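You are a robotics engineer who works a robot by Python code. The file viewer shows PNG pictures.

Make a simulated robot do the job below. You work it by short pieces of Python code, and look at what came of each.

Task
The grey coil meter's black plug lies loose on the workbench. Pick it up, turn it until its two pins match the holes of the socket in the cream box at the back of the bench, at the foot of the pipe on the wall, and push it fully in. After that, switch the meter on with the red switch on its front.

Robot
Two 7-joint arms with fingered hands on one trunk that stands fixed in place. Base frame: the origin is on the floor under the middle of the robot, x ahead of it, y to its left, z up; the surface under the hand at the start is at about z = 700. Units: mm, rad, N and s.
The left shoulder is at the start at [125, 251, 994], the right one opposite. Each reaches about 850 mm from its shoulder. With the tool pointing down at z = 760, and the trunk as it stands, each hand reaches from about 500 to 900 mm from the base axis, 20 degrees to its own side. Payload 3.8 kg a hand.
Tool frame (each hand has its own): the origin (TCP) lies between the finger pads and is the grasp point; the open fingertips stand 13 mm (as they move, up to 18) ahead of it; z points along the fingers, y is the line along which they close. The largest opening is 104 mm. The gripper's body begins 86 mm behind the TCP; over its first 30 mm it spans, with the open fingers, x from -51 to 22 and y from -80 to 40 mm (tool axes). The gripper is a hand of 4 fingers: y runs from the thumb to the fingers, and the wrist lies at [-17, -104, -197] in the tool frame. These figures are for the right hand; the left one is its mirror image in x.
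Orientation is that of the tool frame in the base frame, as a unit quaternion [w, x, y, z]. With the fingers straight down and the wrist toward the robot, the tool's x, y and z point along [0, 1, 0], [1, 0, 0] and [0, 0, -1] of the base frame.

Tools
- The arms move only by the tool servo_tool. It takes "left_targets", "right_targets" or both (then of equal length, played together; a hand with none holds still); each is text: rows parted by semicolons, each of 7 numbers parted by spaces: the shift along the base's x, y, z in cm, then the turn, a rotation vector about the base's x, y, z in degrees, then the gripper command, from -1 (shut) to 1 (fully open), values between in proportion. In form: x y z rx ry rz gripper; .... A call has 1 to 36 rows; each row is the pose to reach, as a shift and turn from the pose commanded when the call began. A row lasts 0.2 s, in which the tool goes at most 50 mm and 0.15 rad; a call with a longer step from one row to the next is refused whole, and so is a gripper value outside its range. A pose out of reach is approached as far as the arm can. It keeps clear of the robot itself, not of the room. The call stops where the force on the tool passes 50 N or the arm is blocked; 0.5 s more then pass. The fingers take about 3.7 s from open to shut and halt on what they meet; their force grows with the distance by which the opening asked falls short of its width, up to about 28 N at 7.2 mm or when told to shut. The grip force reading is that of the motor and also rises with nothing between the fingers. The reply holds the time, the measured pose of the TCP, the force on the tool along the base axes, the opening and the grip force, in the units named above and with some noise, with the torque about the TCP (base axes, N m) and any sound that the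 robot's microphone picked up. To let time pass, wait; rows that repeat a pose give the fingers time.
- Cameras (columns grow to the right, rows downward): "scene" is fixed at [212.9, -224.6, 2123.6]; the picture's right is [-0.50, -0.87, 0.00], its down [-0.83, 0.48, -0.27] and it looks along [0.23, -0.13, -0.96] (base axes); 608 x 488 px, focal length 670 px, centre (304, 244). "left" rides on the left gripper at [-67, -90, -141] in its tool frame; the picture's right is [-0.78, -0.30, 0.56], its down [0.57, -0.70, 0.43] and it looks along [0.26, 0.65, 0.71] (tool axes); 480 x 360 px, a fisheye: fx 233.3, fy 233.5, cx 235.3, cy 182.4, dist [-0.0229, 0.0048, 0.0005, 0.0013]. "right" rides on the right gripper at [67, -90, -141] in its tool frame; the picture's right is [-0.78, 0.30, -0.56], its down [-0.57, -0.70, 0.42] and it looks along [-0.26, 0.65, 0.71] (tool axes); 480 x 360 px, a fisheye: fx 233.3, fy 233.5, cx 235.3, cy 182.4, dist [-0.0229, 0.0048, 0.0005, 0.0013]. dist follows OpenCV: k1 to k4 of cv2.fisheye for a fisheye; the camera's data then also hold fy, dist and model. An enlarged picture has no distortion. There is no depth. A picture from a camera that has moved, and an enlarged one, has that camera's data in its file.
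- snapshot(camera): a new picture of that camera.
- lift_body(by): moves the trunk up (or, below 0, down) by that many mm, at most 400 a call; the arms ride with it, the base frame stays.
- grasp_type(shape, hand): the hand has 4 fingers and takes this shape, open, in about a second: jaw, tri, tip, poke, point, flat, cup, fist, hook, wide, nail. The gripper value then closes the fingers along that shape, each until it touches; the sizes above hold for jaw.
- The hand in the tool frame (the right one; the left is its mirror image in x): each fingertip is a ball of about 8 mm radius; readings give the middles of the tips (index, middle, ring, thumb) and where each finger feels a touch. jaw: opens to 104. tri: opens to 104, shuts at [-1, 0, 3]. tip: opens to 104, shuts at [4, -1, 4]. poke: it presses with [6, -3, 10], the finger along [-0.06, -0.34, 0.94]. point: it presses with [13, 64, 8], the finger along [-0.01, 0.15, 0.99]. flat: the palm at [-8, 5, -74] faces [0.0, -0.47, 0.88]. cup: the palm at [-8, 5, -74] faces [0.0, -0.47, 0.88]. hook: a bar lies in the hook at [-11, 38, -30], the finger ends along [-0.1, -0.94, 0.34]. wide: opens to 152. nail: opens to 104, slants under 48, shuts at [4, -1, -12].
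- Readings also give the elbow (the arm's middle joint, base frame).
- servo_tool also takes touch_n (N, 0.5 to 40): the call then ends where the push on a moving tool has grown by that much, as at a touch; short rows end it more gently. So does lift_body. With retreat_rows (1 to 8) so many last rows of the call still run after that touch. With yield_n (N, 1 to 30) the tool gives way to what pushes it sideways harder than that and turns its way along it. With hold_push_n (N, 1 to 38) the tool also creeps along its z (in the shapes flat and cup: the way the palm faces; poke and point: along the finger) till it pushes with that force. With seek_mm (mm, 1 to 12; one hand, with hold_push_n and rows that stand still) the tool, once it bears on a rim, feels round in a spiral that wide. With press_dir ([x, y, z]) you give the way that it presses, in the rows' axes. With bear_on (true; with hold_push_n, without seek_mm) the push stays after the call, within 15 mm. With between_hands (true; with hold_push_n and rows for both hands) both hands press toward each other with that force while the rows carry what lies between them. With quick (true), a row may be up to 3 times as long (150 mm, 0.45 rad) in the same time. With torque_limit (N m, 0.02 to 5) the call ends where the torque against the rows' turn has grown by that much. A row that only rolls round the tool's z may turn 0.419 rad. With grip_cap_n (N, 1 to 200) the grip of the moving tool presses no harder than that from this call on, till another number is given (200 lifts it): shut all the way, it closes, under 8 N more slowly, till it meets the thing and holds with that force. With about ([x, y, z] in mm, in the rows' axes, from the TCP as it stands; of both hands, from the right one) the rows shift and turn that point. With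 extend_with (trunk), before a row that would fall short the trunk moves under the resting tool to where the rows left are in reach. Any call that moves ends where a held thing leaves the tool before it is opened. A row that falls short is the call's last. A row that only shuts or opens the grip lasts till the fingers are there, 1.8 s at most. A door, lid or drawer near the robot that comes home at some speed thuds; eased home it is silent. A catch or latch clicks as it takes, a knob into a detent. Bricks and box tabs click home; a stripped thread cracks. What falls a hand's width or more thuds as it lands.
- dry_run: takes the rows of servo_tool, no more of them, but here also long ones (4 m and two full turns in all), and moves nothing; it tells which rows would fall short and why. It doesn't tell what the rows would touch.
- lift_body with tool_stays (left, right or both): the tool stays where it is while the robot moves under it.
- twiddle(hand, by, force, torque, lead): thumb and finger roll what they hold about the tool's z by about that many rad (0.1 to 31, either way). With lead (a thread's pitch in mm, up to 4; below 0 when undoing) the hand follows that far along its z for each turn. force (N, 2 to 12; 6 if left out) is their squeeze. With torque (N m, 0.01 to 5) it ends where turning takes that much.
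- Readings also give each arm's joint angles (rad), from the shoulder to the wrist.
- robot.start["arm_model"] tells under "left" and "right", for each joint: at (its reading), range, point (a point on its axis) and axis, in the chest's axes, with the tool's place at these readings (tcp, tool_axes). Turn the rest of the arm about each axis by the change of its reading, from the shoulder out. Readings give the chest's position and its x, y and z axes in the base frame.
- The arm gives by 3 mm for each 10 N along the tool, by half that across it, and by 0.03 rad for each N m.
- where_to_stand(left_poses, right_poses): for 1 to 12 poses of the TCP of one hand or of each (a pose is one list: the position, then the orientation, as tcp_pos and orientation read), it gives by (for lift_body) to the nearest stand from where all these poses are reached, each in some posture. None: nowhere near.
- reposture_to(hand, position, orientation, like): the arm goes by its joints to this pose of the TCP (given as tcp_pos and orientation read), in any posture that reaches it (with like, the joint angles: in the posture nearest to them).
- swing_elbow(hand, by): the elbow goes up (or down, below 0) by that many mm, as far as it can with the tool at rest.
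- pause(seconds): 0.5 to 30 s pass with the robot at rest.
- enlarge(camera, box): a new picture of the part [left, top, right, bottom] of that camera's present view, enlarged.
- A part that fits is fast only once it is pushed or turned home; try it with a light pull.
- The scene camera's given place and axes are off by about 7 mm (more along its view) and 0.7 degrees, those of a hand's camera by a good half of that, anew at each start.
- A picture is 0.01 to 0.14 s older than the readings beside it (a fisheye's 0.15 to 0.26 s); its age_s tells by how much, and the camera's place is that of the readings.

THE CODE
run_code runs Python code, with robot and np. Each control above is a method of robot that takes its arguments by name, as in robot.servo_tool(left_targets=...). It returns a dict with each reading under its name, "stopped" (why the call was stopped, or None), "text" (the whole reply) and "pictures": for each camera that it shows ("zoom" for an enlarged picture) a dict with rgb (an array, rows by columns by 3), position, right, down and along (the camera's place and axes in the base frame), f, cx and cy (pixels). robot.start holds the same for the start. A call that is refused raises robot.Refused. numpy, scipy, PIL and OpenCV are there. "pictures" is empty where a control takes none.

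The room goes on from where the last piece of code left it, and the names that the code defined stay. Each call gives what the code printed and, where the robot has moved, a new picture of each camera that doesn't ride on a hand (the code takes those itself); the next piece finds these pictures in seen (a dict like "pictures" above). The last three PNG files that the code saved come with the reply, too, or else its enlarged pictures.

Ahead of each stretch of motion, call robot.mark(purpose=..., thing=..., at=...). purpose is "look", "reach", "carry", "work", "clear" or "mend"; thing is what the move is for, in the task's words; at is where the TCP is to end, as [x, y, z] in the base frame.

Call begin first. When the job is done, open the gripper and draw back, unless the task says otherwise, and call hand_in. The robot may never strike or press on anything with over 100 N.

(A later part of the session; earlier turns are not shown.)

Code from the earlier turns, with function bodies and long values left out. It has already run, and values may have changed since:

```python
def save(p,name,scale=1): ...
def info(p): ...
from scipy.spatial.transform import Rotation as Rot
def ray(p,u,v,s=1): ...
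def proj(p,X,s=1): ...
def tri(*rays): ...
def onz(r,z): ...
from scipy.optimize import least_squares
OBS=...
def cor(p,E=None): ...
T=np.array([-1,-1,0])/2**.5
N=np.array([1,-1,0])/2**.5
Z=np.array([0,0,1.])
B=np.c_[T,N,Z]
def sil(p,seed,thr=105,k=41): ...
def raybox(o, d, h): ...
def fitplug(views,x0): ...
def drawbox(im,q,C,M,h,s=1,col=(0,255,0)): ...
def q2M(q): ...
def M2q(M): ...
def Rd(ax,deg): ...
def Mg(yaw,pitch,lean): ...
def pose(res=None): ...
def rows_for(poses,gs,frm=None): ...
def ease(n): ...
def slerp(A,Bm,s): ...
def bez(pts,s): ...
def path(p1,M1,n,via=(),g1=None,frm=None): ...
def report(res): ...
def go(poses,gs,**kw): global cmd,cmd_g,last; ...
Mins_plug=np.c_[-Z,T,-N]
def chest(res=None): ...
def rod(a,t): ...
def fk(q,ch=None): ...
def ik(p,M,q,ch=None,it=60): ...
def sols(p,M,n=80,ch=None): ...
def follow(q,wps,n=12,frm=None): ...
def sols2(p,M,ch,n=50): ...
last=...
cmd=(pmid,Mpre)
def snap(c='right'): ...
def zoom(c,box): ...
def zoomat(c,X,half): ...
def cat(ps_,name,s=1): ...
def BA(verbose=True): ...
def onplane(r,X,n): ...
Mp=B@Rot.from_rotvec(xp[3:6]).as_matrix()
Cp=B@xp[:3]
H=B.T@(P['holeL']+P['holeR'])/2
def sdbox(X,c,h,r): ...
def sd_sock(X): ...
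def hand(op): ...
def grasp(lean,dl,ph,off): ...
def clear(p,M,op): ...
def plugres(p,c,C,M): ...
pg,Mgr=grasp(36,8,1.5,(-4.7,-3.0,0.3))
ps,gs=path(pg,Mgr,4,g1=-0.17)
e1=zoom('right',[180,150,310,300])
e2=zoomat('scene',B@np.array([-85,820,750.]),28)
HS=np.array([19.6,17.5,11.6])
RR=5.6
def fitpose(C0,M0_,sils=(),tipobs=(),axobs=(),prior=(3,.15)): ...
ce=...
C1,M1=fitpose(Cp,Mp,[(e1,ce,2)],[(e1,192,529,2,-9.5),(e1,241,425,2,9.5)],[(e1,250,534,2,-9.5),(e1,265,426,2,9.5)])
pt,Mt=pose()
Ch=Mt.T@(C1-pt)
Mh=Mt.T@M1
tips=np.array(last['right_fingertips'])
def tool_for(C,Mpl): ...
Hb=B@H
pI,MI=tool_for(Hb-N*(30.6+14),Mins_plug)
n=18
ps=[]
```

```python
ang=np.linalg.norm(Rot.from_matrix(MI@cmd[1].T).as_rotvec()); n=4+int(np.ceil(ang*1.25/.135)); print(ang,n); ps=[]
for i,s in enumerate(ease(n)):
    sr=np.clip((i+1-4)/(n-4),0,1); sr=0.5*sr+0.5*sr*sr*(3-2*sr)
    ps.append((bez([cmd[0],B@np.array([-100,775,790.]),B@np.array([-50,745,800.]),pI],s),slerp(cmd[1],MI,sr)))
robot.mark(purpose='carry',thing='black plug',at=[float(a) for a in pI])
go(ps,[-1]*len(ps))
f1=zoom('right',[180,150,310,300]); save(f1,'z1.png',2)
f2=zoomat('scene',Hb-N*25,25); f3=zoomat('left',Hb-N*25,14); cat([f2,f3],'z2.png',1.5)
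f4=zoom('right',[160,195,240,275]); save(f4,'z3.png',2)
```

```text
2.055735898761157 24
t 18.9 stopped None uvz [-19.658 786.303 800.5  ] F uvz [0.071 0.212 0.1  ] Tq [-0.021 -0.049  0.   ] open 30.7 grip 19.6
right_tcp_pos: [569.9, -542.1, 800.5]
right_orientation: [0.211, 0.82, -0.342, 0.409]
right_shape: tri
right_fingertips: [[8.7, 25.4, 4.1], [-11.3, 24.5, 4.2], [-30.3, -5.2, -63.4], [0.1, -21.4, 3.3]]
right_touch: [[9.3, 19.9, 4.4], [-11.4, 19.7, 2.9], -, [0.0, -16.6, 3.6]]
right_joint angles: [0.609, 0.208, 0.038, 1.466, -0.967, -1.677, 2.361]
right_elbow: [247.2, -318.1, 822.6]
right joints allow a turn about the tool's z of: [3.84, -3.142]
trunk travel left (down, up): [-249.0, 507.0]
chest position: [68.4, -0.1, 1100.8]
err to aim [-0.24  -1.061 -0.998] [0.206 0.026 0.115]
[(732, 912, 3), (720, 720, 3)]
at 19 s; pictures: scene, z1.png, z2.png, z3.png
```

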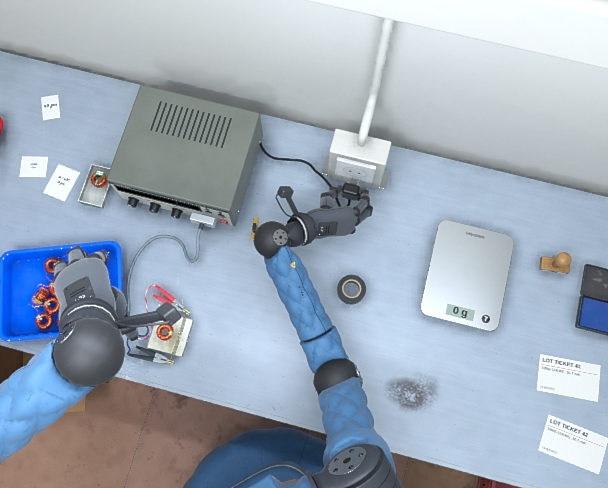

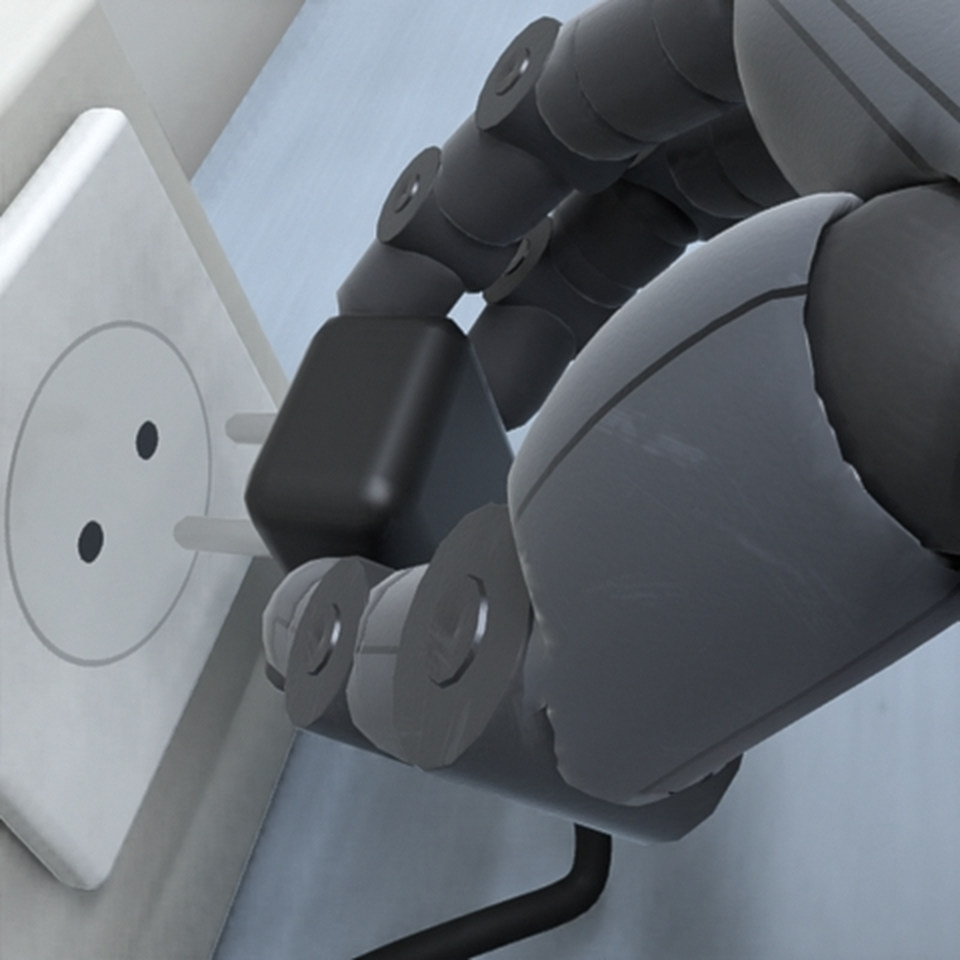

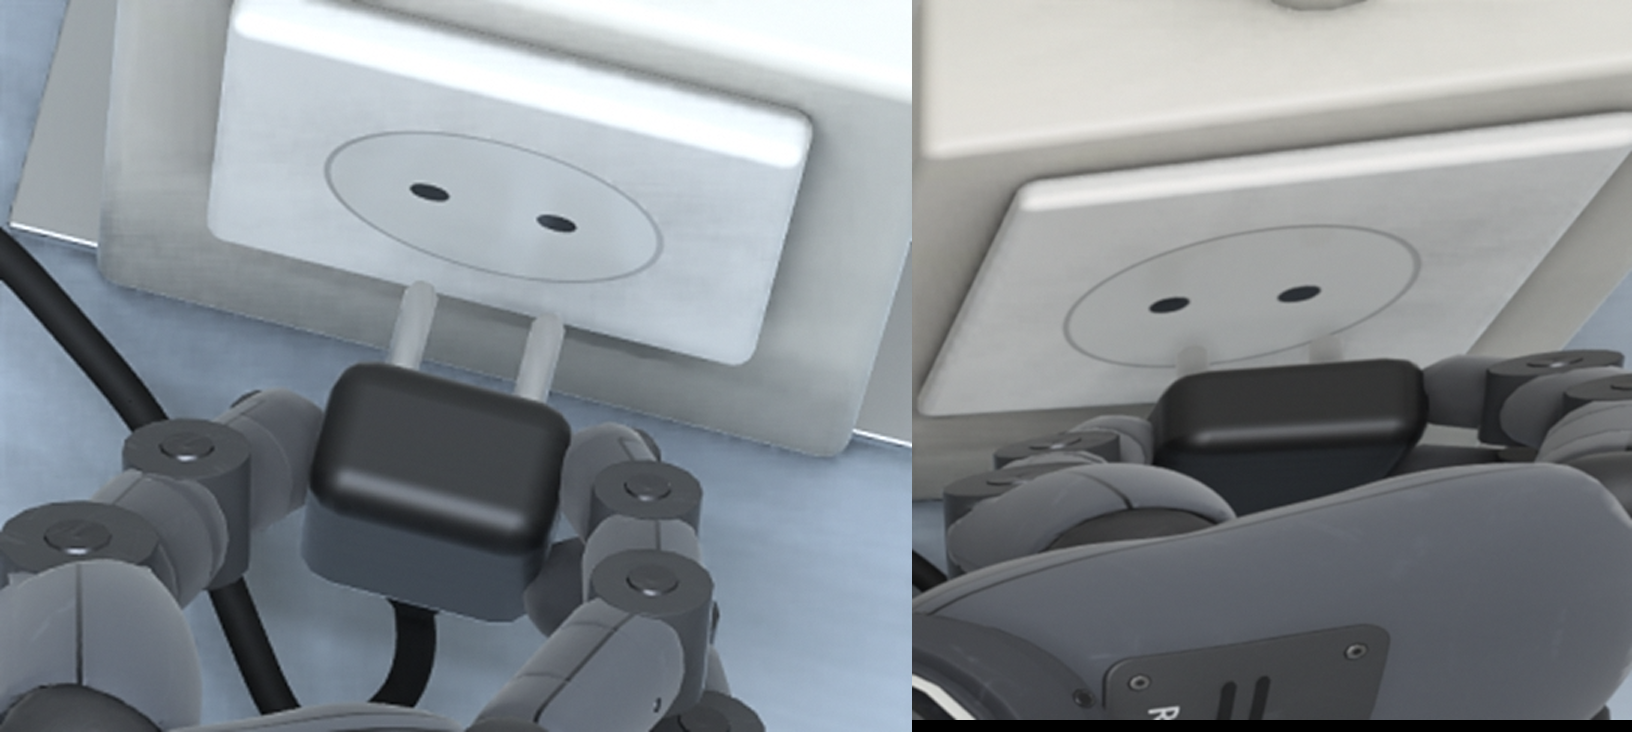

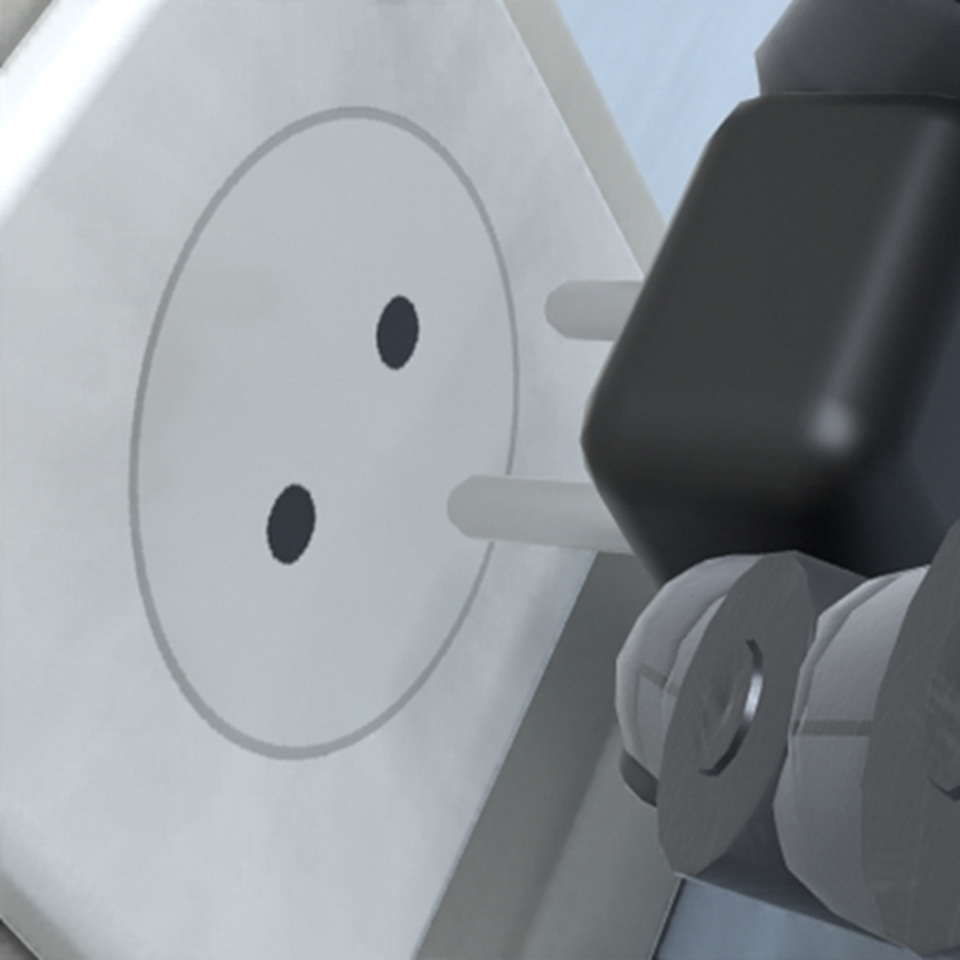

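```python
hL=[(f4,291,523.5,2),(f2,429.5,192,1.5),(f3,1169-912,305,1.5)]; hR=[(f4,397.5,332,2),(f2,556.5,223,1.5),(f3,1299.5-912,294,1.5)]
XL,eL=tri(*[ray(cor(p),u,v,s) for p,u,v,s in hL]); XR,eR=tri(*[ray(cor(p),u,v,s) for p,u,v,s in hR]); print(B.T@XL,eL,B.T@XR,eR)
loc={}
for (p,u,v,s),(_,u2,v2,_s) in zip(hL,hR):
    sh=0
    for X,(o,d) in((XL,ray(cor(p),u,v,s)),(XR,ray(cor(p),u2,v2,s))): sh=sh+((X-o)-d*((X-o)@d))/2
    q=dict(p); q['position']=p['position']+sh; loc[id(p)]=q
g4,g2,g3=loc[id(f4)],loc[id(f2)],loc[id(f3)]
pt,Mt=pose()
C2,M2=fitpose(pt+Mt@Ch,Mt@Mh,
 [(g4,[(581,440),(594,390),(640,280),(700,160),(725,118),(765,97),(850,94),(930,97),(600,483),(660,578)],2),
  (g2,[(362,363),(450,382),(535,402),(562,416),(571,437),(563,480),(335,380),(320,425),(309,480),(302,545),(308,568),(350,586),(440,611),(495,621),(520,615)],1.5),
  (g3,[(1200-912,373),(1300-912,365),(1395-912,359),(1420-912,368),(1427-912,400),(1170-912,388),(1152-912,420)],1.5)],
 [(g4,478,507,2,-9.5),(g4,574,309,2,9.5),(g2,420.5,296,1.5,-9.5),(g2,547.5,328,1.5,9.5),(g3,1191-912,355,1.5,-9.5),(g3,1325-912,345,1.5,9.5)],
 [(g4,590,516.5,2,-9.5),(g4,620,310,2,9.5),(g2,405,358,1.5,-9.5),(g2,533,390,1.5,9.5)])
Hb=(XL+XR)/2
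print('plug axes uvz\n',B.T@M2); print('tips rel holes',B.T@(C2+M2@[0,-9.5,-30.6]-XL),B.T@(C2+M2@[0,9.5,-30.6]-XR))
print('rot err uvz',B.T@np.degrees(Rot.from_matrix(M2@Mins_plug.T).as_rotvec()))
print('plate edge dir',B.T@(onz(ray(cor(f2),735,364,1.5),753)-onz(ray(cor(f2),225,240,1.5),753)))
```

```text
[-28.283 836.37  791.581] [2.9, 1.6, 1.7] [ -9.003 836.448 791.304] [2.6, 1.5, 1.6]
change [ 1.292  2.3   -3.651] [0.11  0.125 0.537] rms 1.2 sd [0.147 0.08  0.093] [0.202 0.261 0.396]
plug axes uvz
 [[ 0.009  1.     0.   ]
 [ 0.006  0.    -1.   ]
 [-1.     0.009 -0.006]]
tips rel holes [  2.694 -14.309   0.663] [  2.413 -14.386   1.11 ]
rot err uvz [ 0.332 -0.511  0.005]
plate edge dir [78.298  0.291  0.   ]
at 19 s; pictures: none, as the robot has not moved
```

```python
OBS['holeL']+=hL; OBS['holeR']+=hR; FIX=[]
OBS['pL']=[(f4,478,507,2),(f2,420.5,296,1.5),(f3,1191-912,355,1.5)]; OBS['pR']=[(f4,574,309,2),(f2,547.5,328,1.5),(f3,1325-912,345,1.5)]
P=BA(['holeL','holeR','spA','spB','pin','pL','pR','screw','swTR','swTL'])
def localize(hL,hR):
    XL,eL=tri(*[ray(cor(p),u,v,s) for p,u,v,s in hL]); XR,eR=tri(*[ray(cor(p),u,v,s) for p,u,v,s in hR]); print(B.T@XL,eL,B.T@XR,eR); out=[]
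    for (p,u,v,s),(_,u2,v2,_s) in zip(hL,hR):
        sh=0
        for X,(o,d) in((XL,ray(cor(p),u,v,s)),(XR,ray(cor(p),u2,v2,s))): sh=sh+((X-o)-d*((X-o)@d))/2
        q=dict(p); q['position']=p['position']+sh; out.append(q)
    return XL,XR,out
XL,XR,(g4,g2,g3)=localize(hL,hR)
C2,M2=fitpose(pt+Mt@Ch,Mt@Mh,
 [(g4,[(581,440),(594,390),(640,280),(700,160),(725,118),(765,97),(850,94),(930,97),(600,483),(660,578)],2),
  (g2,[(362,363),(450,382),(535,402),(562,416),(571,437),(563,480),(335,380),(320,425),(309,480),(302,545),(308,568),(350,586),(440,611),(495,621),(520,615)],1.5),
  (g3,[(1200-912,373),(1300-912,365),(1395-912,359),(1420-912,368),(1427-912,400),(1170-912,388),(1152-912,420)],1.5)],
 [(g4,478,507,2,-9.5),(g4,574,309,2,9.5),(g2,420.5,296,1.5,-9.5),(g2,547.5,328,1.5,9.5),(g3,1191-912,355,1.5,-9.5),(g3,1325-912,345,1.5,9.5)],
 [(g4,590,516.5,2,-9.5),(g4,620,310,2,9.5),(g2,405,358,1.5,-9.5),(g2,533,390,1.5,9.5)])
Hb=(XL+XR)/2
print('tips rel holes',B.T@(C2+M2@[0,-9.5,-30.6]-XL),B.T@(C2+M2@[0,9.5,-30.6]-XR))
print('rot err uvz',B.T@np.degrees(Rot.from_matrix(M2@Mins_plug.T).as_rotvec()))
print(((pt+np.array(last['right_fingertips'])@Mt.T-C2)@M2)[[0,1,3]])
```

```text
s [ 4.545  4.064 -9.227] [-0.268 -0.136  0.257]
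r [ 3.485 -3.509 -0.61 ] [-0.131 -0.097  0.266]
l [-3.518 -1.324 -0.256] [ 0.127 -0.146  0.167]
holeL uvz [-29.505 834.985 796.26 ] sd [0.3 0.9 0.9] [0.3, 0.1, 0.3, 0.1, 0.2, 0.1, 0.1]
holeR uvz [-10.437 834.948 796.246] sd [0.3 0.8 0.9] [0.1, 0.0, 0.2, 0.2, 0.2, 0.1, 0.2, 0.1]
spA uvz [-130.771  813.679  702.271] sd [0.5 1.  1. ] [0.2, 0.1, 0.1, 0.8, 0.6]
spB uvz [-81.04  770.463 702.253] sd [0.4 1.  1. ] [0.5, 0.2, 0.4, 0.5, 0.7]
screw uvz [-243.881  703.761  743.645] sd [0.9 1.  1.3] [0.2, 0.2, 0.1, 0.5, 0.3]
swTR uvz [-258.968  666.221  759.936] sd [1.2 1.1 2. ] [0.4, 0.3, 0.4, 0.5]
swTL uvz [-272.465  666.478  758.765] sd [1.2 1.1 2. ] [0.8, 0.4, 0.4, 0.3]
pin uvz [-90.092 797.335 704.575] sd [0.6 1.1 1.4] [0.1, 0.2, 0.5, 0.7, 0.3]
pL uvz [-26.872 818.978 796.652] sd [0.3 1.  1.2] [0.1, 0.1, 0.2]
pR uvz [ -7.867 818.687 796.993] sd [0.3 1.  1.2] [0.1, 0.1, 0.2]
[-29.529 834.951 796.379] [0.1, 0.0, 0.1] [-10.482 834.917 796.256] [0.1, 0.2, 0.1]
change [-3.343  0.882 -2.479] [0.263 0.248 0.27 ] rms 1.08 sd [0.147 0.08  0.094] [0.202 0.258 0.397]
tips rel holes [  2.607 -14.057   0.606] [  2.56  -14.073   0.81 ]
rot err uvz [ 0.455 -0.243 -0.148]
[[ -9.991  23.216  -3.562]
 [  6.316  22.913   8.048]
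 [ -0.581 -23.262   0.444]]
at 19 s; pictures: none, as the robot has not moved
```

```python
Ch=Mt.T@(C2-pt); Mh=Mt.T@M2
pHome=pt+(Hb-(C2+M2@[0,0,-30.6]))+N*19
robot.mark(purpose='carry',thing='black plug',at=[float(a) for a in pHome-N*22])
ps,gs=path(cmd[0]+B@np.array([-2.6,10.5,-0.8]),cmd[1],4)
go(ps,gs,grip_cap_n=26)
pt,Mt=pose(); print('pred tip rel',B.T@(pt+Mt@(Ch+Mh@[0,0,-30.6])-Hb))
f2=zoomat('scene',Hb-N*20,25); f3=zoomat('left',Hb-N*20,14); cat([f2,f3],'z2.png',1.5)
f4=zoom('right',[160,195,240,275]); save(f4,'z3.png',2)
```

```text
t 20.0 stopped None uvz [-20.86  799.808 800.9  ] F uvz [ 0.141  0.141 -1.2  ] Tq [-0.078 -0.049  0.03 ] open 29.2 grip 26.2
right_tcp_pos: [580.3, -550.8, 800.9]
right_orientation: [0.212, 0.82, -0.341, 0.407]
right_shape: tri
right_fingertips: [[8.7, 25.4, 4.1], [-11.3, 24.5, 4.2], [-30.3, -5.2, -63.4], [-0.8, -22.4, 2.0]]
right_touch: [[9.6, 19.7, 4.3], [-11.0, 19.4, 3.0], -, [-1.3, -15.7, 3.3]]
right_joint angles: [0.641, 0.213, 0.042, 1.414, -0.963, -1.656, 2.372]
right_elbow: [252.3, -317.6, 827.8]
right joints allow a turn about the tool's z of: [3.84, -3.142]
trunk travel left (down, up): [-249.0, 507.0]
chest position: [68.5, -0.2, 1100.8]
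err to aim [1.158 1.945 0.202] [ 0.073 -0.196  0.115]
pred tip rel [ 1.396 -0.568  1.036]
[(732, 912, 3), (720, 720, 3)]
at 20 s; pictures: scene, z2.png, z3.png
```

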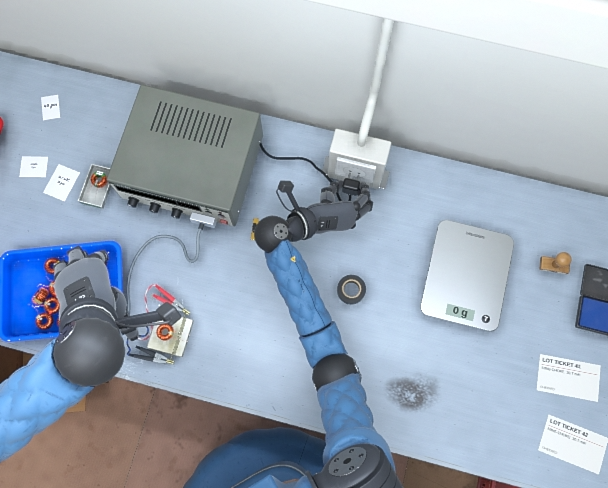

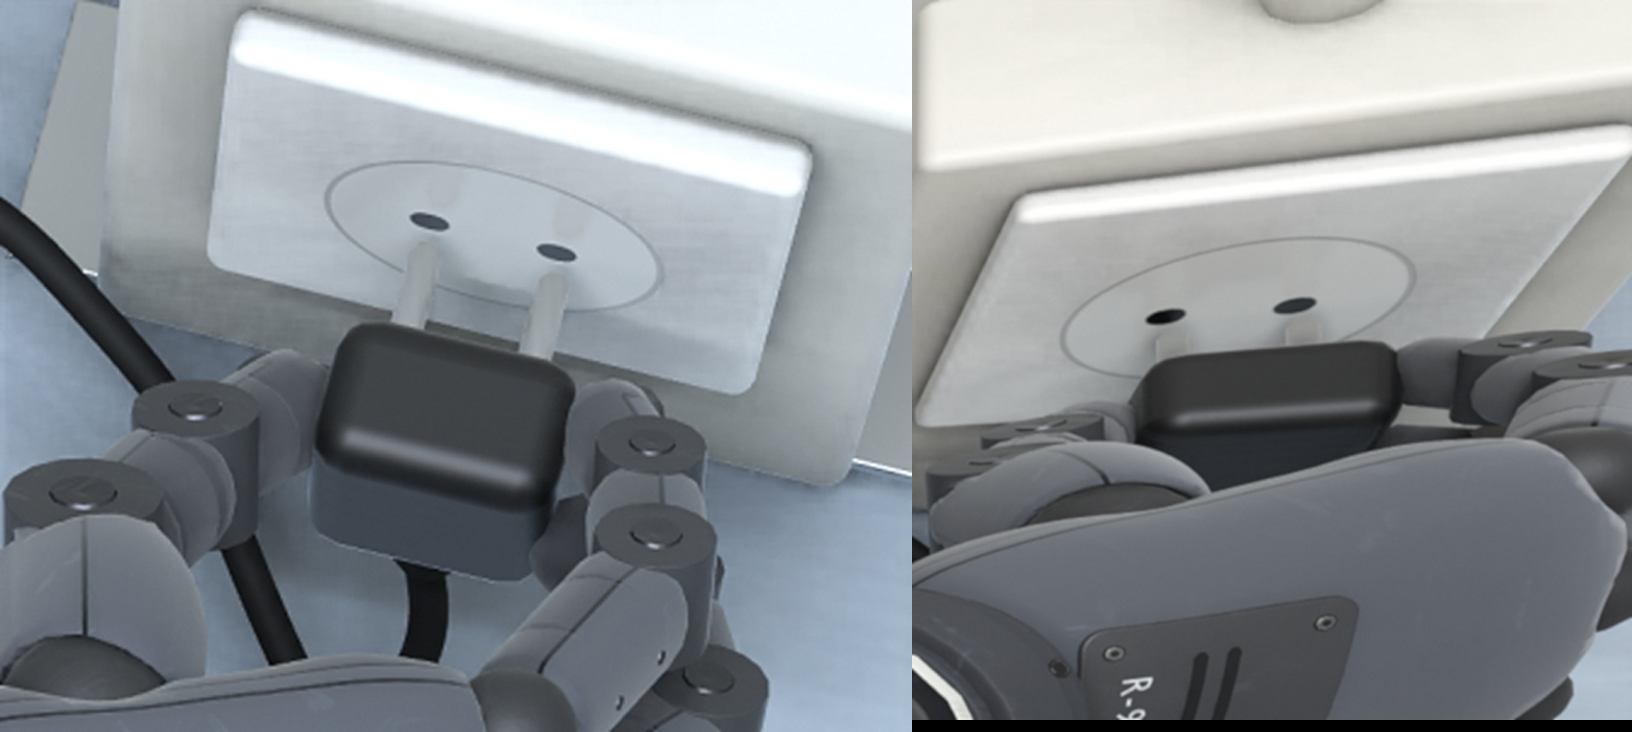

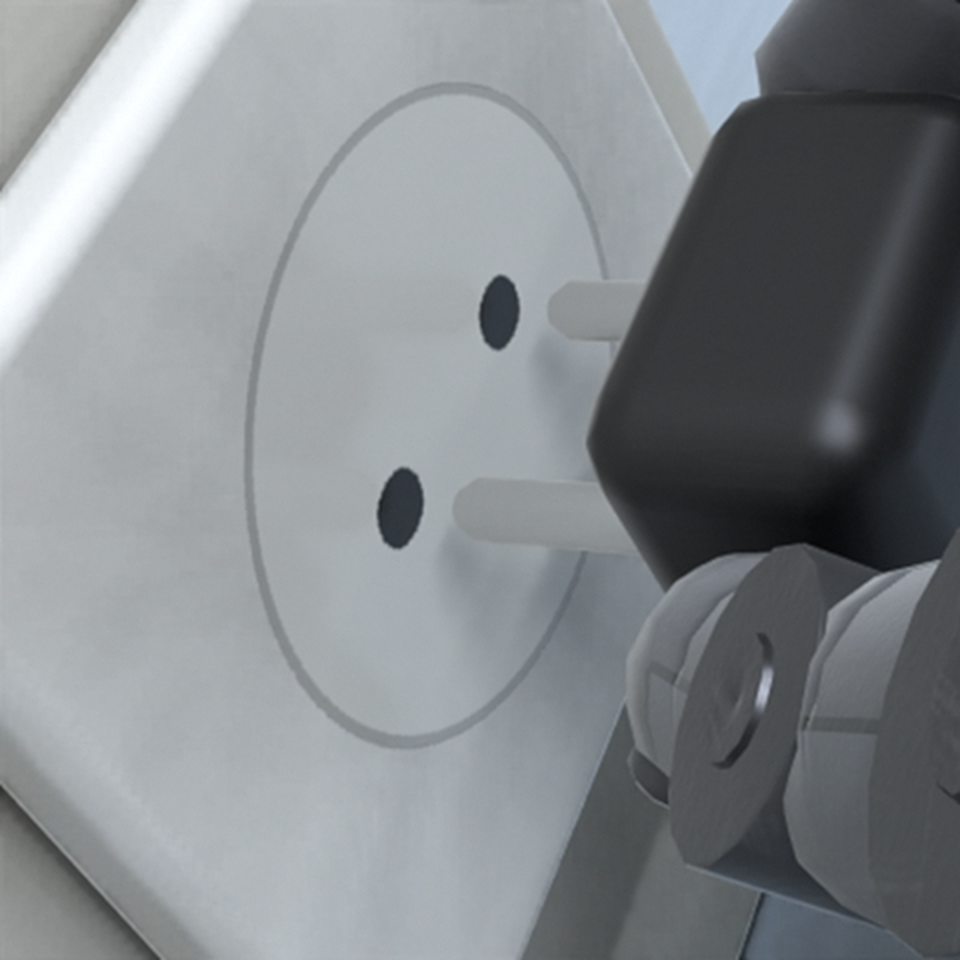

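```python
hL=[(f4,400.5,507.5,2),(f2,429.5,221.5,1.5),(f3,1165.5-912,317,1.5)]; hR=[(f4,499,312,2),(f2,556.5,252.5,1.5),(f3,1294.5-912,305.5,1.5)]
XL,XR,(g4,g2,g3)=localize(hL,hR)
for X,obs in((XL,[(g4,484,510,2),(g2,423.5,257,1.5),(g3,1174-912,344,1.5)]),(XR,[(g4,577,310,2),(g2,551,287,1.5),(g3,1304-912,332,1.5)])):
    Y,e=tri(*[ray(cor(p),u,v,s) for p,u,v,s in obs]); print(B.T@(Y-X),e)
sn=robot.snapshot(camera='right'); print({k:v for k,v in sn.items() if k!='pictures'})
```

```text
[-29.639 835.542 795.753] [0.6, 0.3, 0.3] [-10.672 835.585 795.784] [0.5, 0.3, 0.2]
[ 1.207 -5.871 -1.829] [0.3, 1.2, 1.1]
[ 1.156 -6.027 -1.208] [0.4, 1.2, 0.9]
{'stopped': None, 'text': 'taken', 'taken': ''}
at 20 s; pictures: none, as the robot has not moved
```

```python
print(f4['position'],f4['age_s'])
f2=zoomat('scene',Hb-N*20,25); f3=zoomat('left',Hb-N*20,14); cat([f2,f3],'z2.png',1.5)
f4=zoom('right',[160,195,240,275]); save(f4,'z3.png',2); print(f4['position'],f4['age_s'])
```

```text
[ 601.6 -426.4  930.4] 0.213
[(732, 912, 3), (720, 720, 3)]
[ 601.6 -426.4  930.4] 0.213
at 20 s; pictures: z2.png, z3.png
```

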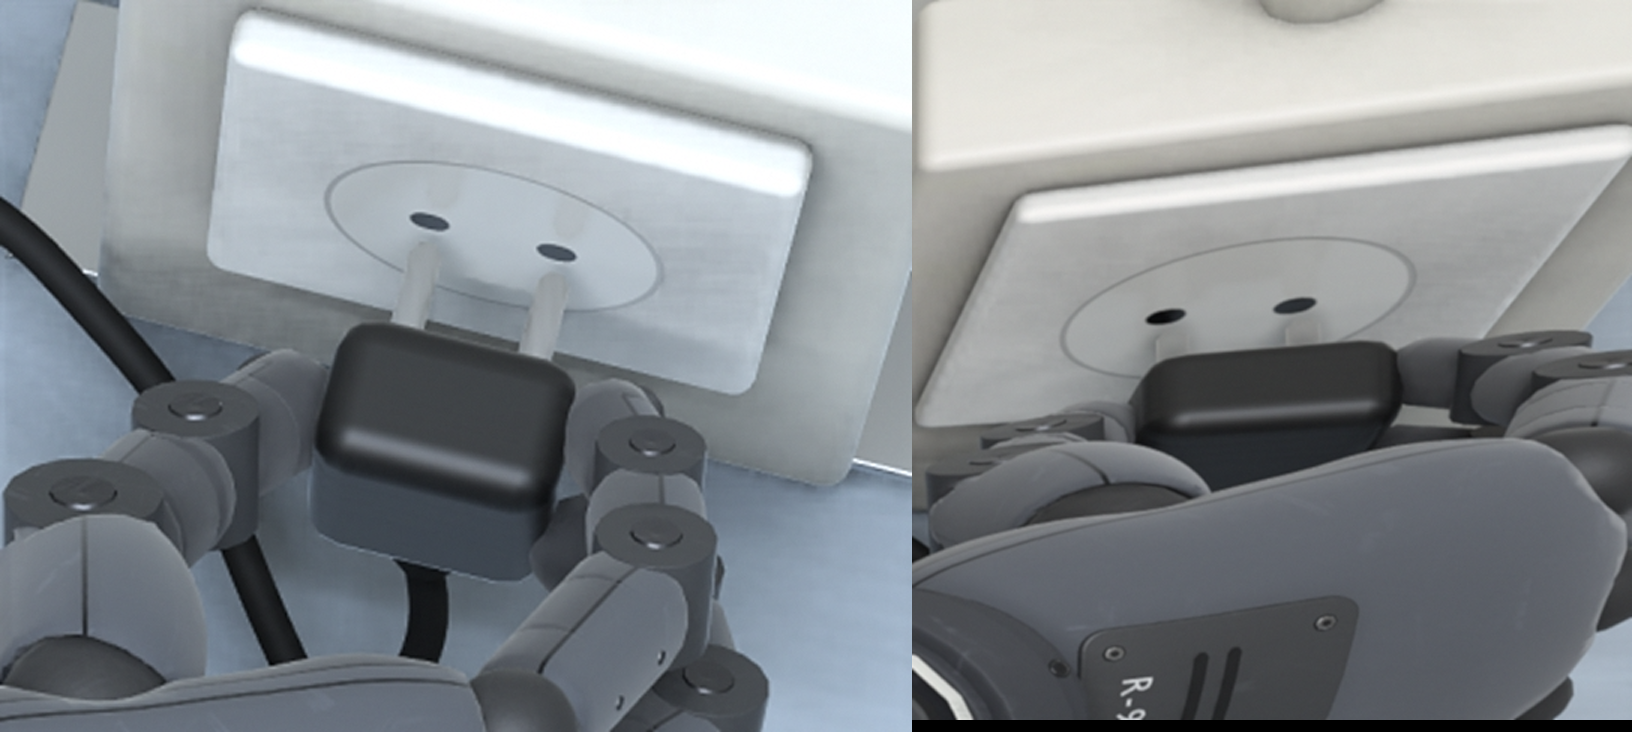

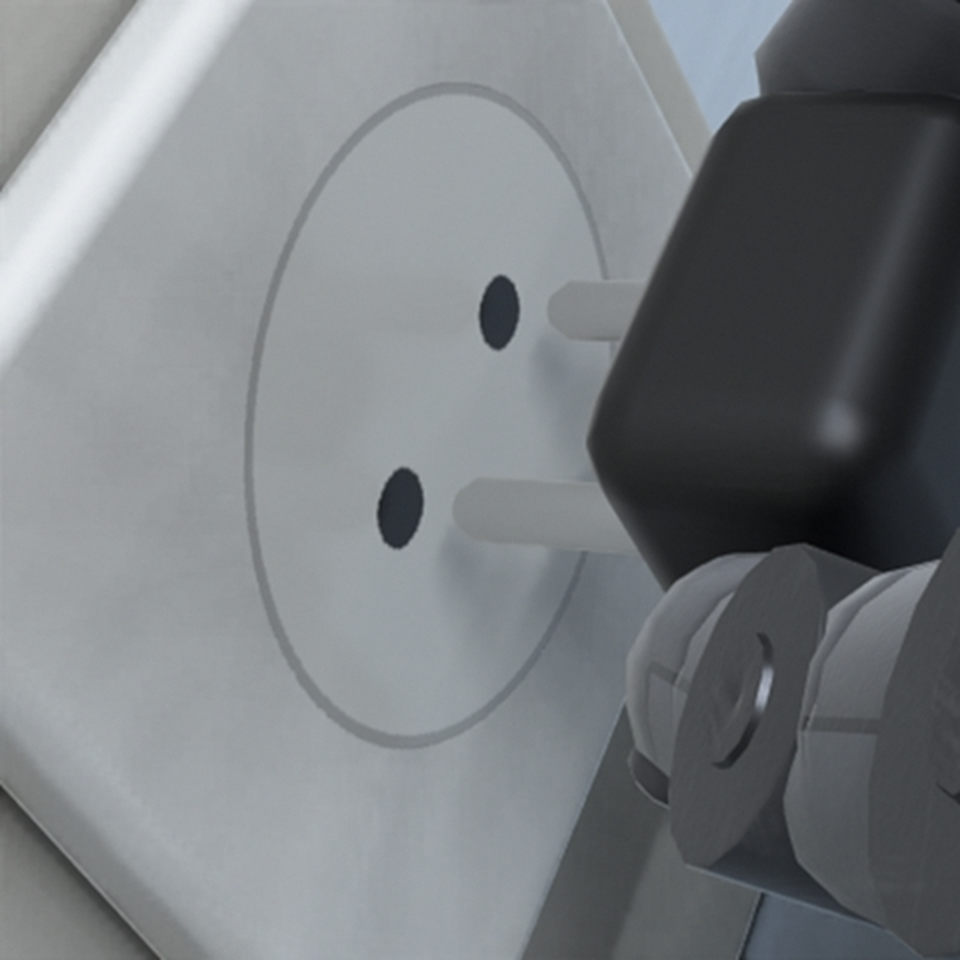

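```python
for X,obs in((XL,[(g4,484,510,2),(g2,423.5,257,1.5),(g3,1174-912,344,1.5)]),(XR,[(g4,577,310,2),(g2,551,287,1.5),(g3,1304-912,332,1.5)])):
    A=[];b=[];rs=[ray(cor(p),u,v,s) for p,u,v,s in obs]
    for o,d in rs: n=np.cross(d,N); n/=np.linalg.norm(n); A.append([n@T,n@Z]); b.append(n@(o-X))
    x=np.linalg.lstsq(np.array(A),np.array(b),rcond=None)[0]; print(x,np.array(A)@x-b,[round(float(N@(onz(r_,X[2]+x[1])-X)),1) for r_ in rs])
```

```text
[ 0.713 -0.213] [ 0.226  0.251 -0.455] [-7.1, -5.5, -8.3]
[0.697 0.009] [ 0.168  0.208 -0.354] [-7.2, -5.4, -8.0]
at 20 s; pictures: none, as the robot has not moved
```

```python
robot.mark(purpose='work',thing='black plug',at=[float(a) for a in pHome])
ps=[(cmd[0]+B@np.array([-0.9,d,-0.2]),cmd[1]) for d in [0.5,1.5,3,4.5,6,7.5,9,11,13,15,17,19,21]]
go(ps,[-1]*len(ps),touch_n=9)
pt,Mt=pose(); print('pred tip rel',B.T@(pt+Mt@(Ch+Mh@[0,0,-30.6])-Hb))
def look():
    global f2,f3,f4
    f2=zoomat('scene',Hb-N*20,25); f3=zoomat('left',Hb-N*20,14); cat([f2,f3],'z2.png',1.5)
    f4=zoom('right',[180,170,280,280]); save(f4,'z3.png',2)
look()
```

```text
t 23.3 stopped stopped in row 13 (right hand): the force on the tool changed by as much as was asked; the commanded pose now lies on the row's line, as far along as the tool got uvz [-22.981 814.375 801.4  ] F uvz [ 1.768 -2.899 -0.1  ] Tq [ 0.    -0.042  0.01 ] open 29.3 grip 26.3
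right_tcp_pos: [592.1, -559.6, 801.4]
right_orientation: [0.213, 0.82, -0.342, 0.406]
right_shape: tri
right_fingertips: [[8.7, 25.4, 4.1], [-11.3, 24.5, 4.2], [-30.3, -5.2, -63.4], [-0.2, -21.4, 1.6]]
right_touch: [[9.7, 19.6, 3.4], [-10.8, 20.6, 3.1], -, [0.0, -15.6, 3.0]]
right_joint angles: [0.686, 0.236, 0.033, 1.333, -0.941, -1.634, 2.396]
right_elbow: [266.9, -327.5, 838.1]
right joints allow a turn about the tool's z of: [3.84, -2.967]
trunk travel left (down, up): [-249.0, 507.0]
chest position: [68.2, -0.7, 1101.1]
stopped in row 13 (right hand): the force on the tool changed by as much as was asked; the commanded pose now lies on the row's line, as far along as the tool got
err to aim [-0.063 -4.489  0.902] [ 0.001 -0.279 -0.05 ]
pred tip rel [-0.621 13.988  1.497]
[(732, 912, 3), (720, 720, 3)]
at 23 s; pictures: scene, z2.png, z3.png
```

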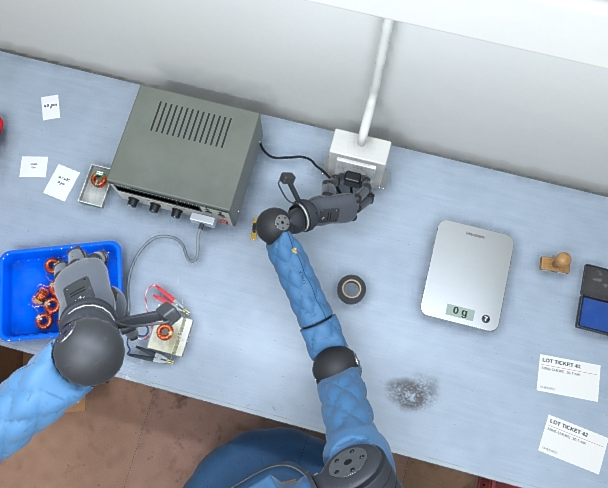

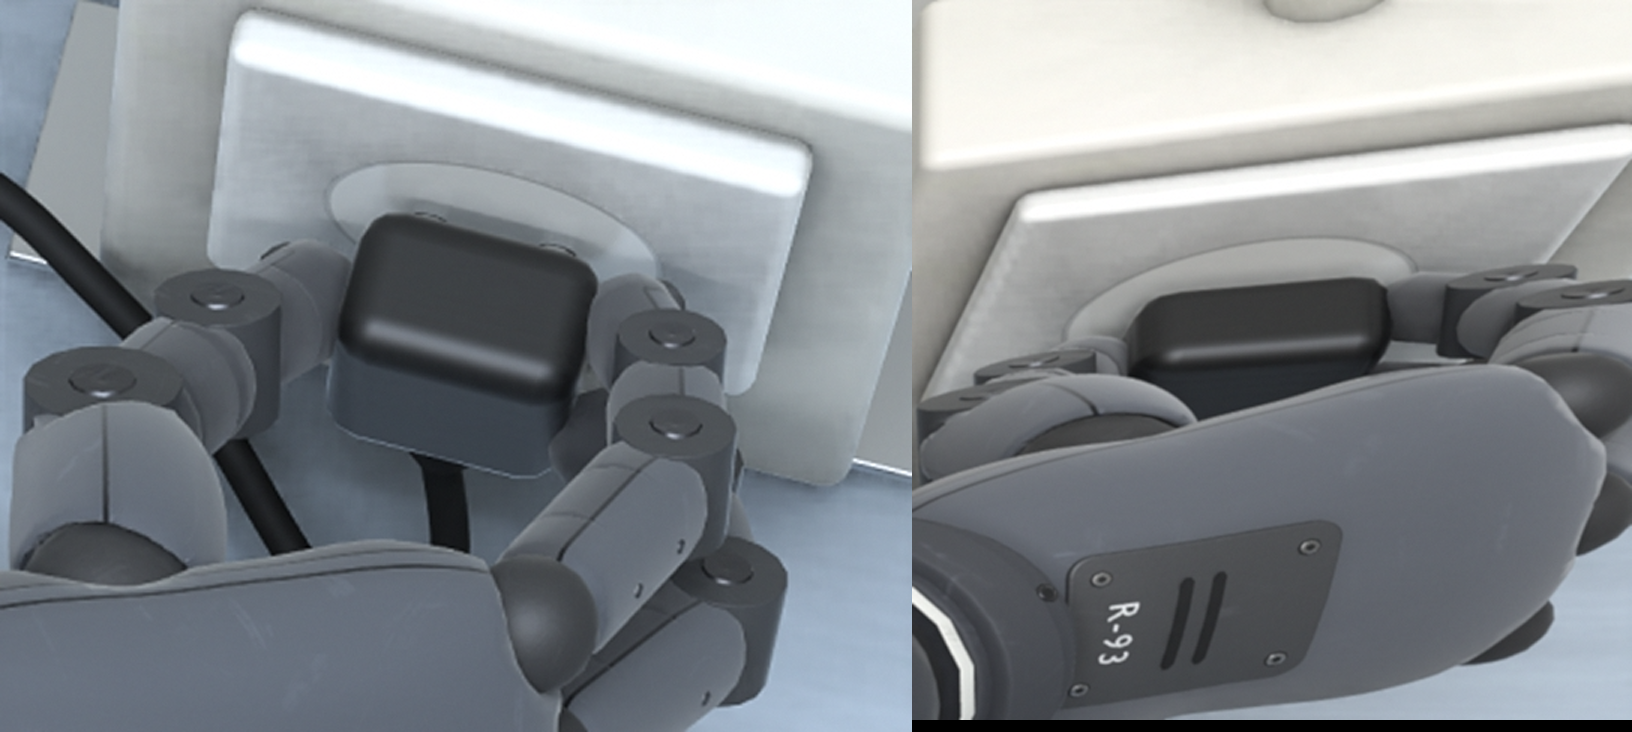

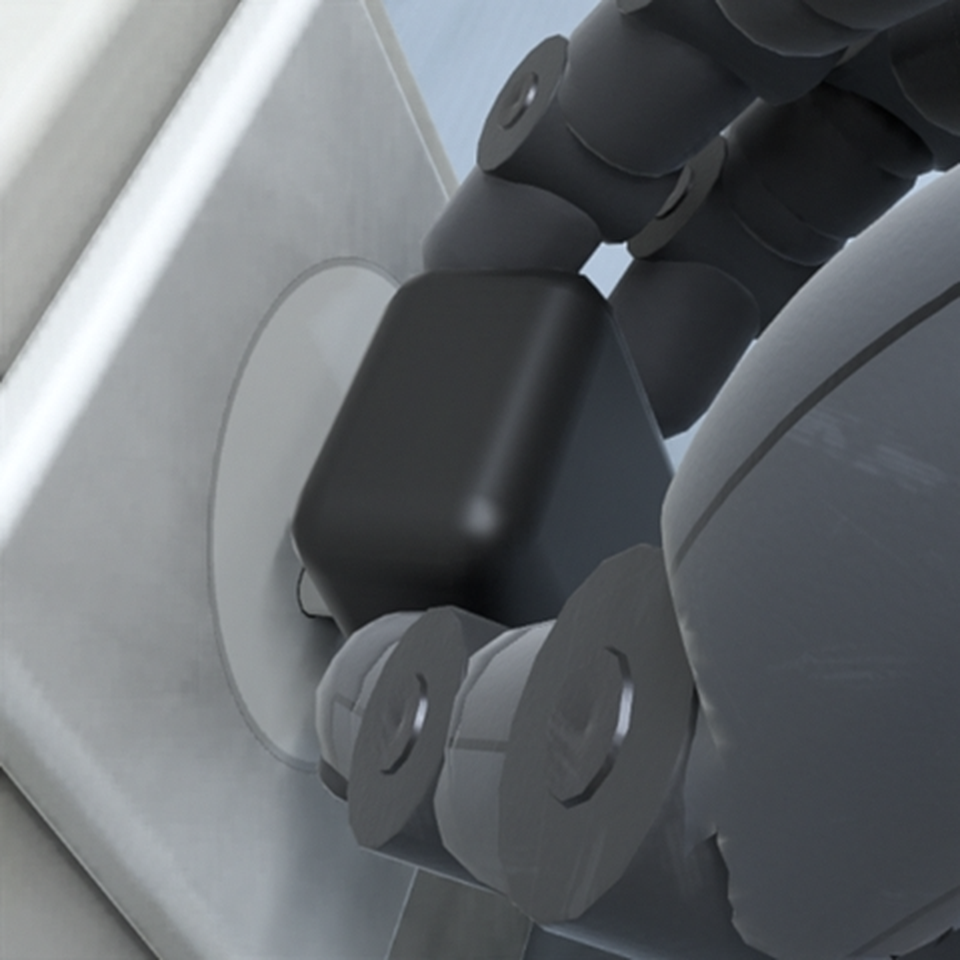

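```python
robot.mark(purpose='work',thing='black plug',at=[float(a) for a in pHome])
go([cmd]*10,[-1]*10,hold_push_n=25,press_dir=[float(a) for a in N])
pt,Mt=pose(); print('pred tip rel',B.T@(pt+Mt@(Ch+Mh@[0,0,-30.6])-Hb))
look()
```

```text
t 25.5 stopped None uvz [-24.042 819.537 801.9  ] F uvz [  2.051 -24.254   2.2  ] Tq [-0.042  0.099 -0.3  ] open 30.0 grip 26.0
right_tcp_pos: [596.5, -562.5, 801.9]
right_orientation: [0.213, 0.819, -0.347, 0.405]
right_mean force: [-15.16, 12.33, 2.17]
right_shape: tri
right_fingertips: [[8.7, 25.4, 4.1], [-11.4, 25.1, 4.1], [-30.3, -5.2, -63.4], [-2.0, -20.4, 1.7]]
right_touch: [[11.5, 23.3, 7.1], [-10.5, 21.4, 3.3], -, [-1.9, -14.5, 2.3]]
right_joint angles: [0.714, 0.237, 0.037, 1.286, -0.941, -1.627, 2.41]
right_elbow: [269.4, -324.2, 841.2]
right joints allow a turn about the tool's z of: [3.84, -2.967]
trunk travel left (down, up): [-249.0, 507.0]
chest position: [65.7, 0.5, 1102.4]
err to aim [-1.061  5.162  0.5  ] [-0.122  0.228 -0.533]
pred tip rel [-1.374 19.118  1.913]
[(732, 912, 3), (720, 720, 3)]
at 26 s; pictures: scene, z2.png, z3.png
```

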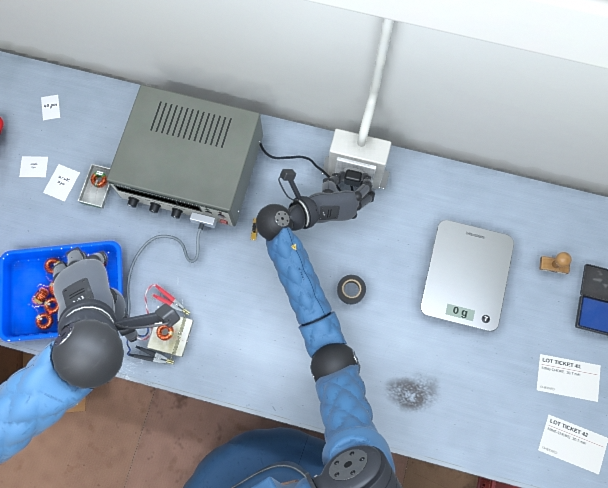

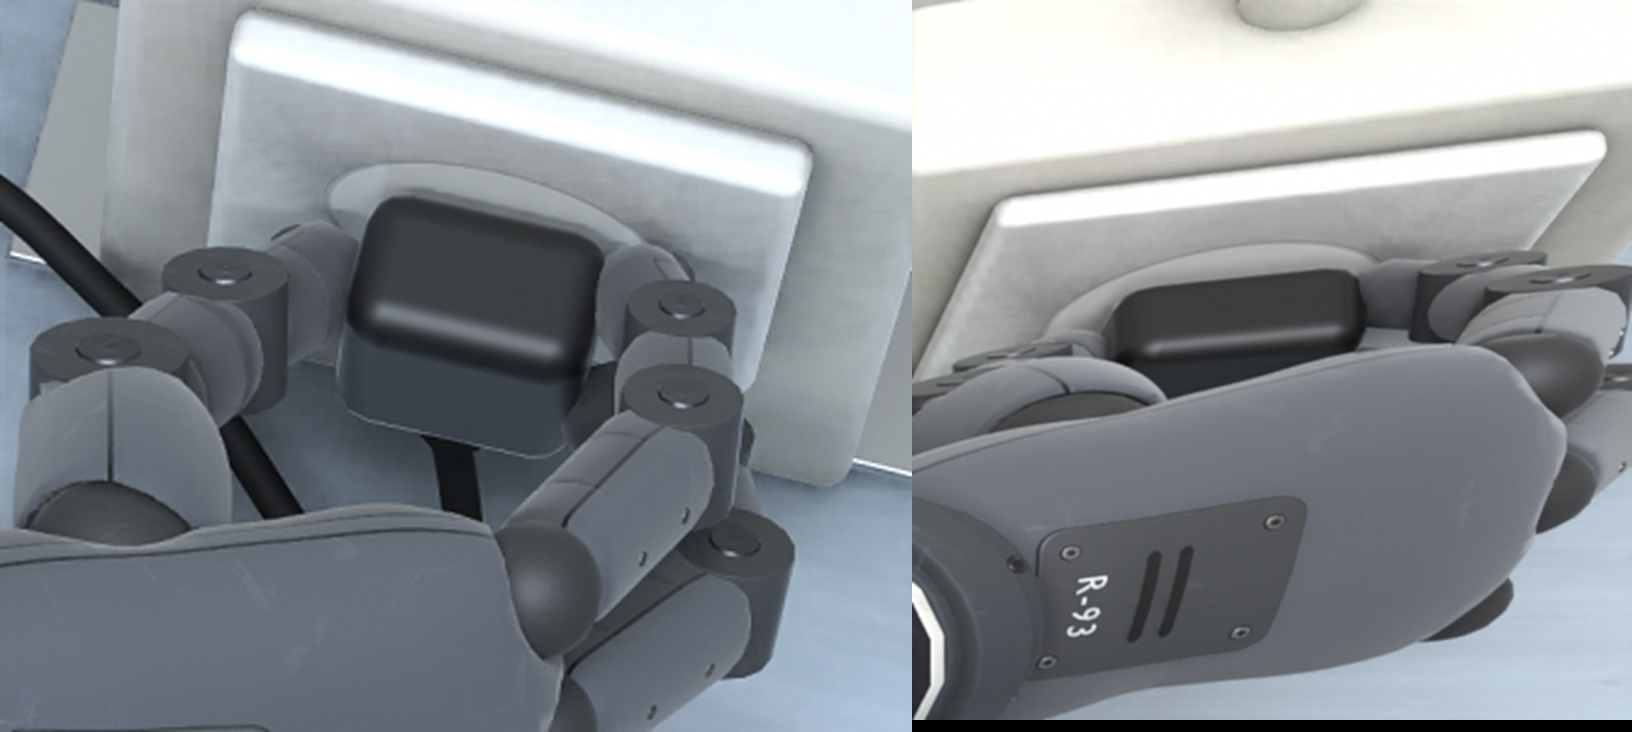

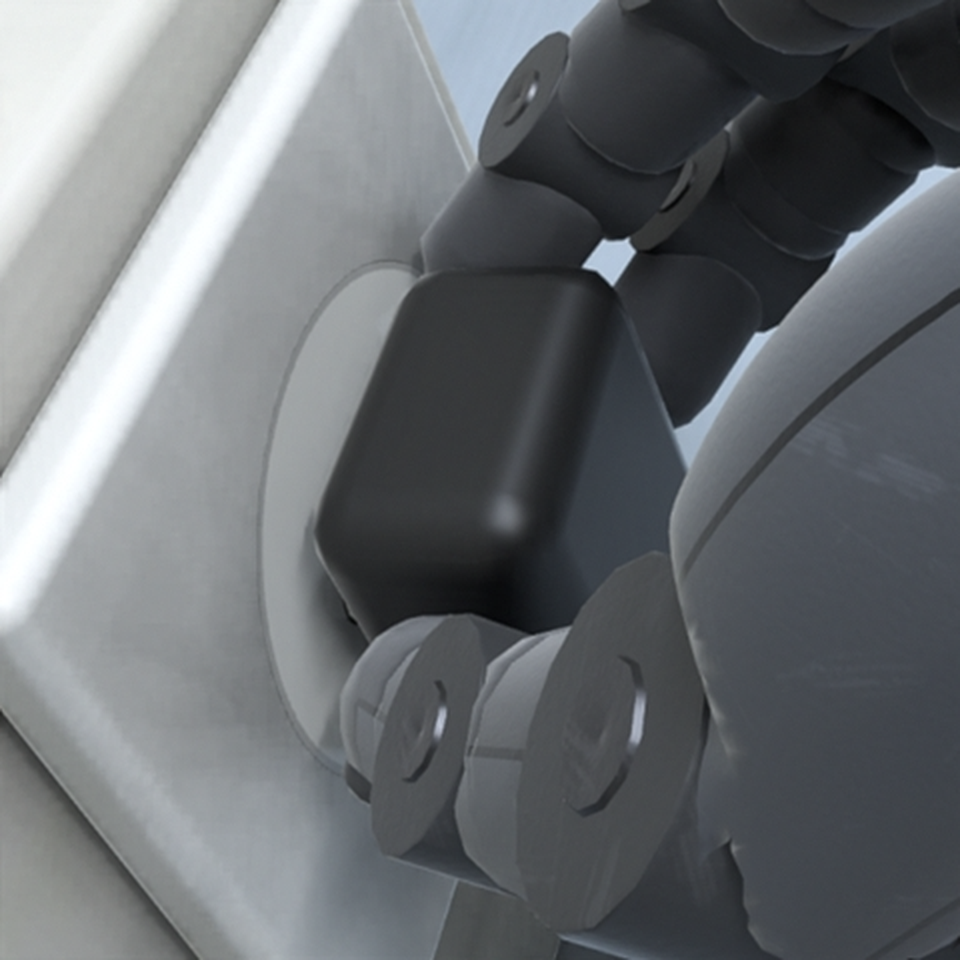

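```python
def depth(p,pts,s,hl,hr):
    sh=0
    for X,(o,d) in((XL,ray(cor(p),*hl,s)),(XR,ray(cor(p),*hr,s))): sh=sh+((X-o)-d*((X-o)@d))/2
    q=cor(p); o=q['position']+sh; d=np.array([ray(q,u,v,s)[1] for u,v in pts]); M=Mins_plug
    f=lambda x: raybox(M.T@(o-((XL+XR)/2-N*(HS[2]+x[0])+T*x[1])),d@M,HS-RR)-RR
    s_=least_squares(f,[2.,0]); print('gap,side',s_.x,s_.fun.round(2))
depth(f2,[(400,196),(490,214),(575,233),(598,246),(602,270),(372,215),(360,255),(338,385),(345,408),(400,428),(480,449),(530,458),(556,452)],1.5,(429.5,221.5),(556.5,252.5))
```

```text
gap,side [2.951 0.068] [ 0.12  0.26  0.52  0.49 -0.49  0.06  0.02 -0.25  0.29  0.27  0.44  0.06  0.29]
at 26 s; pictures: none, as the robot has not moved
```

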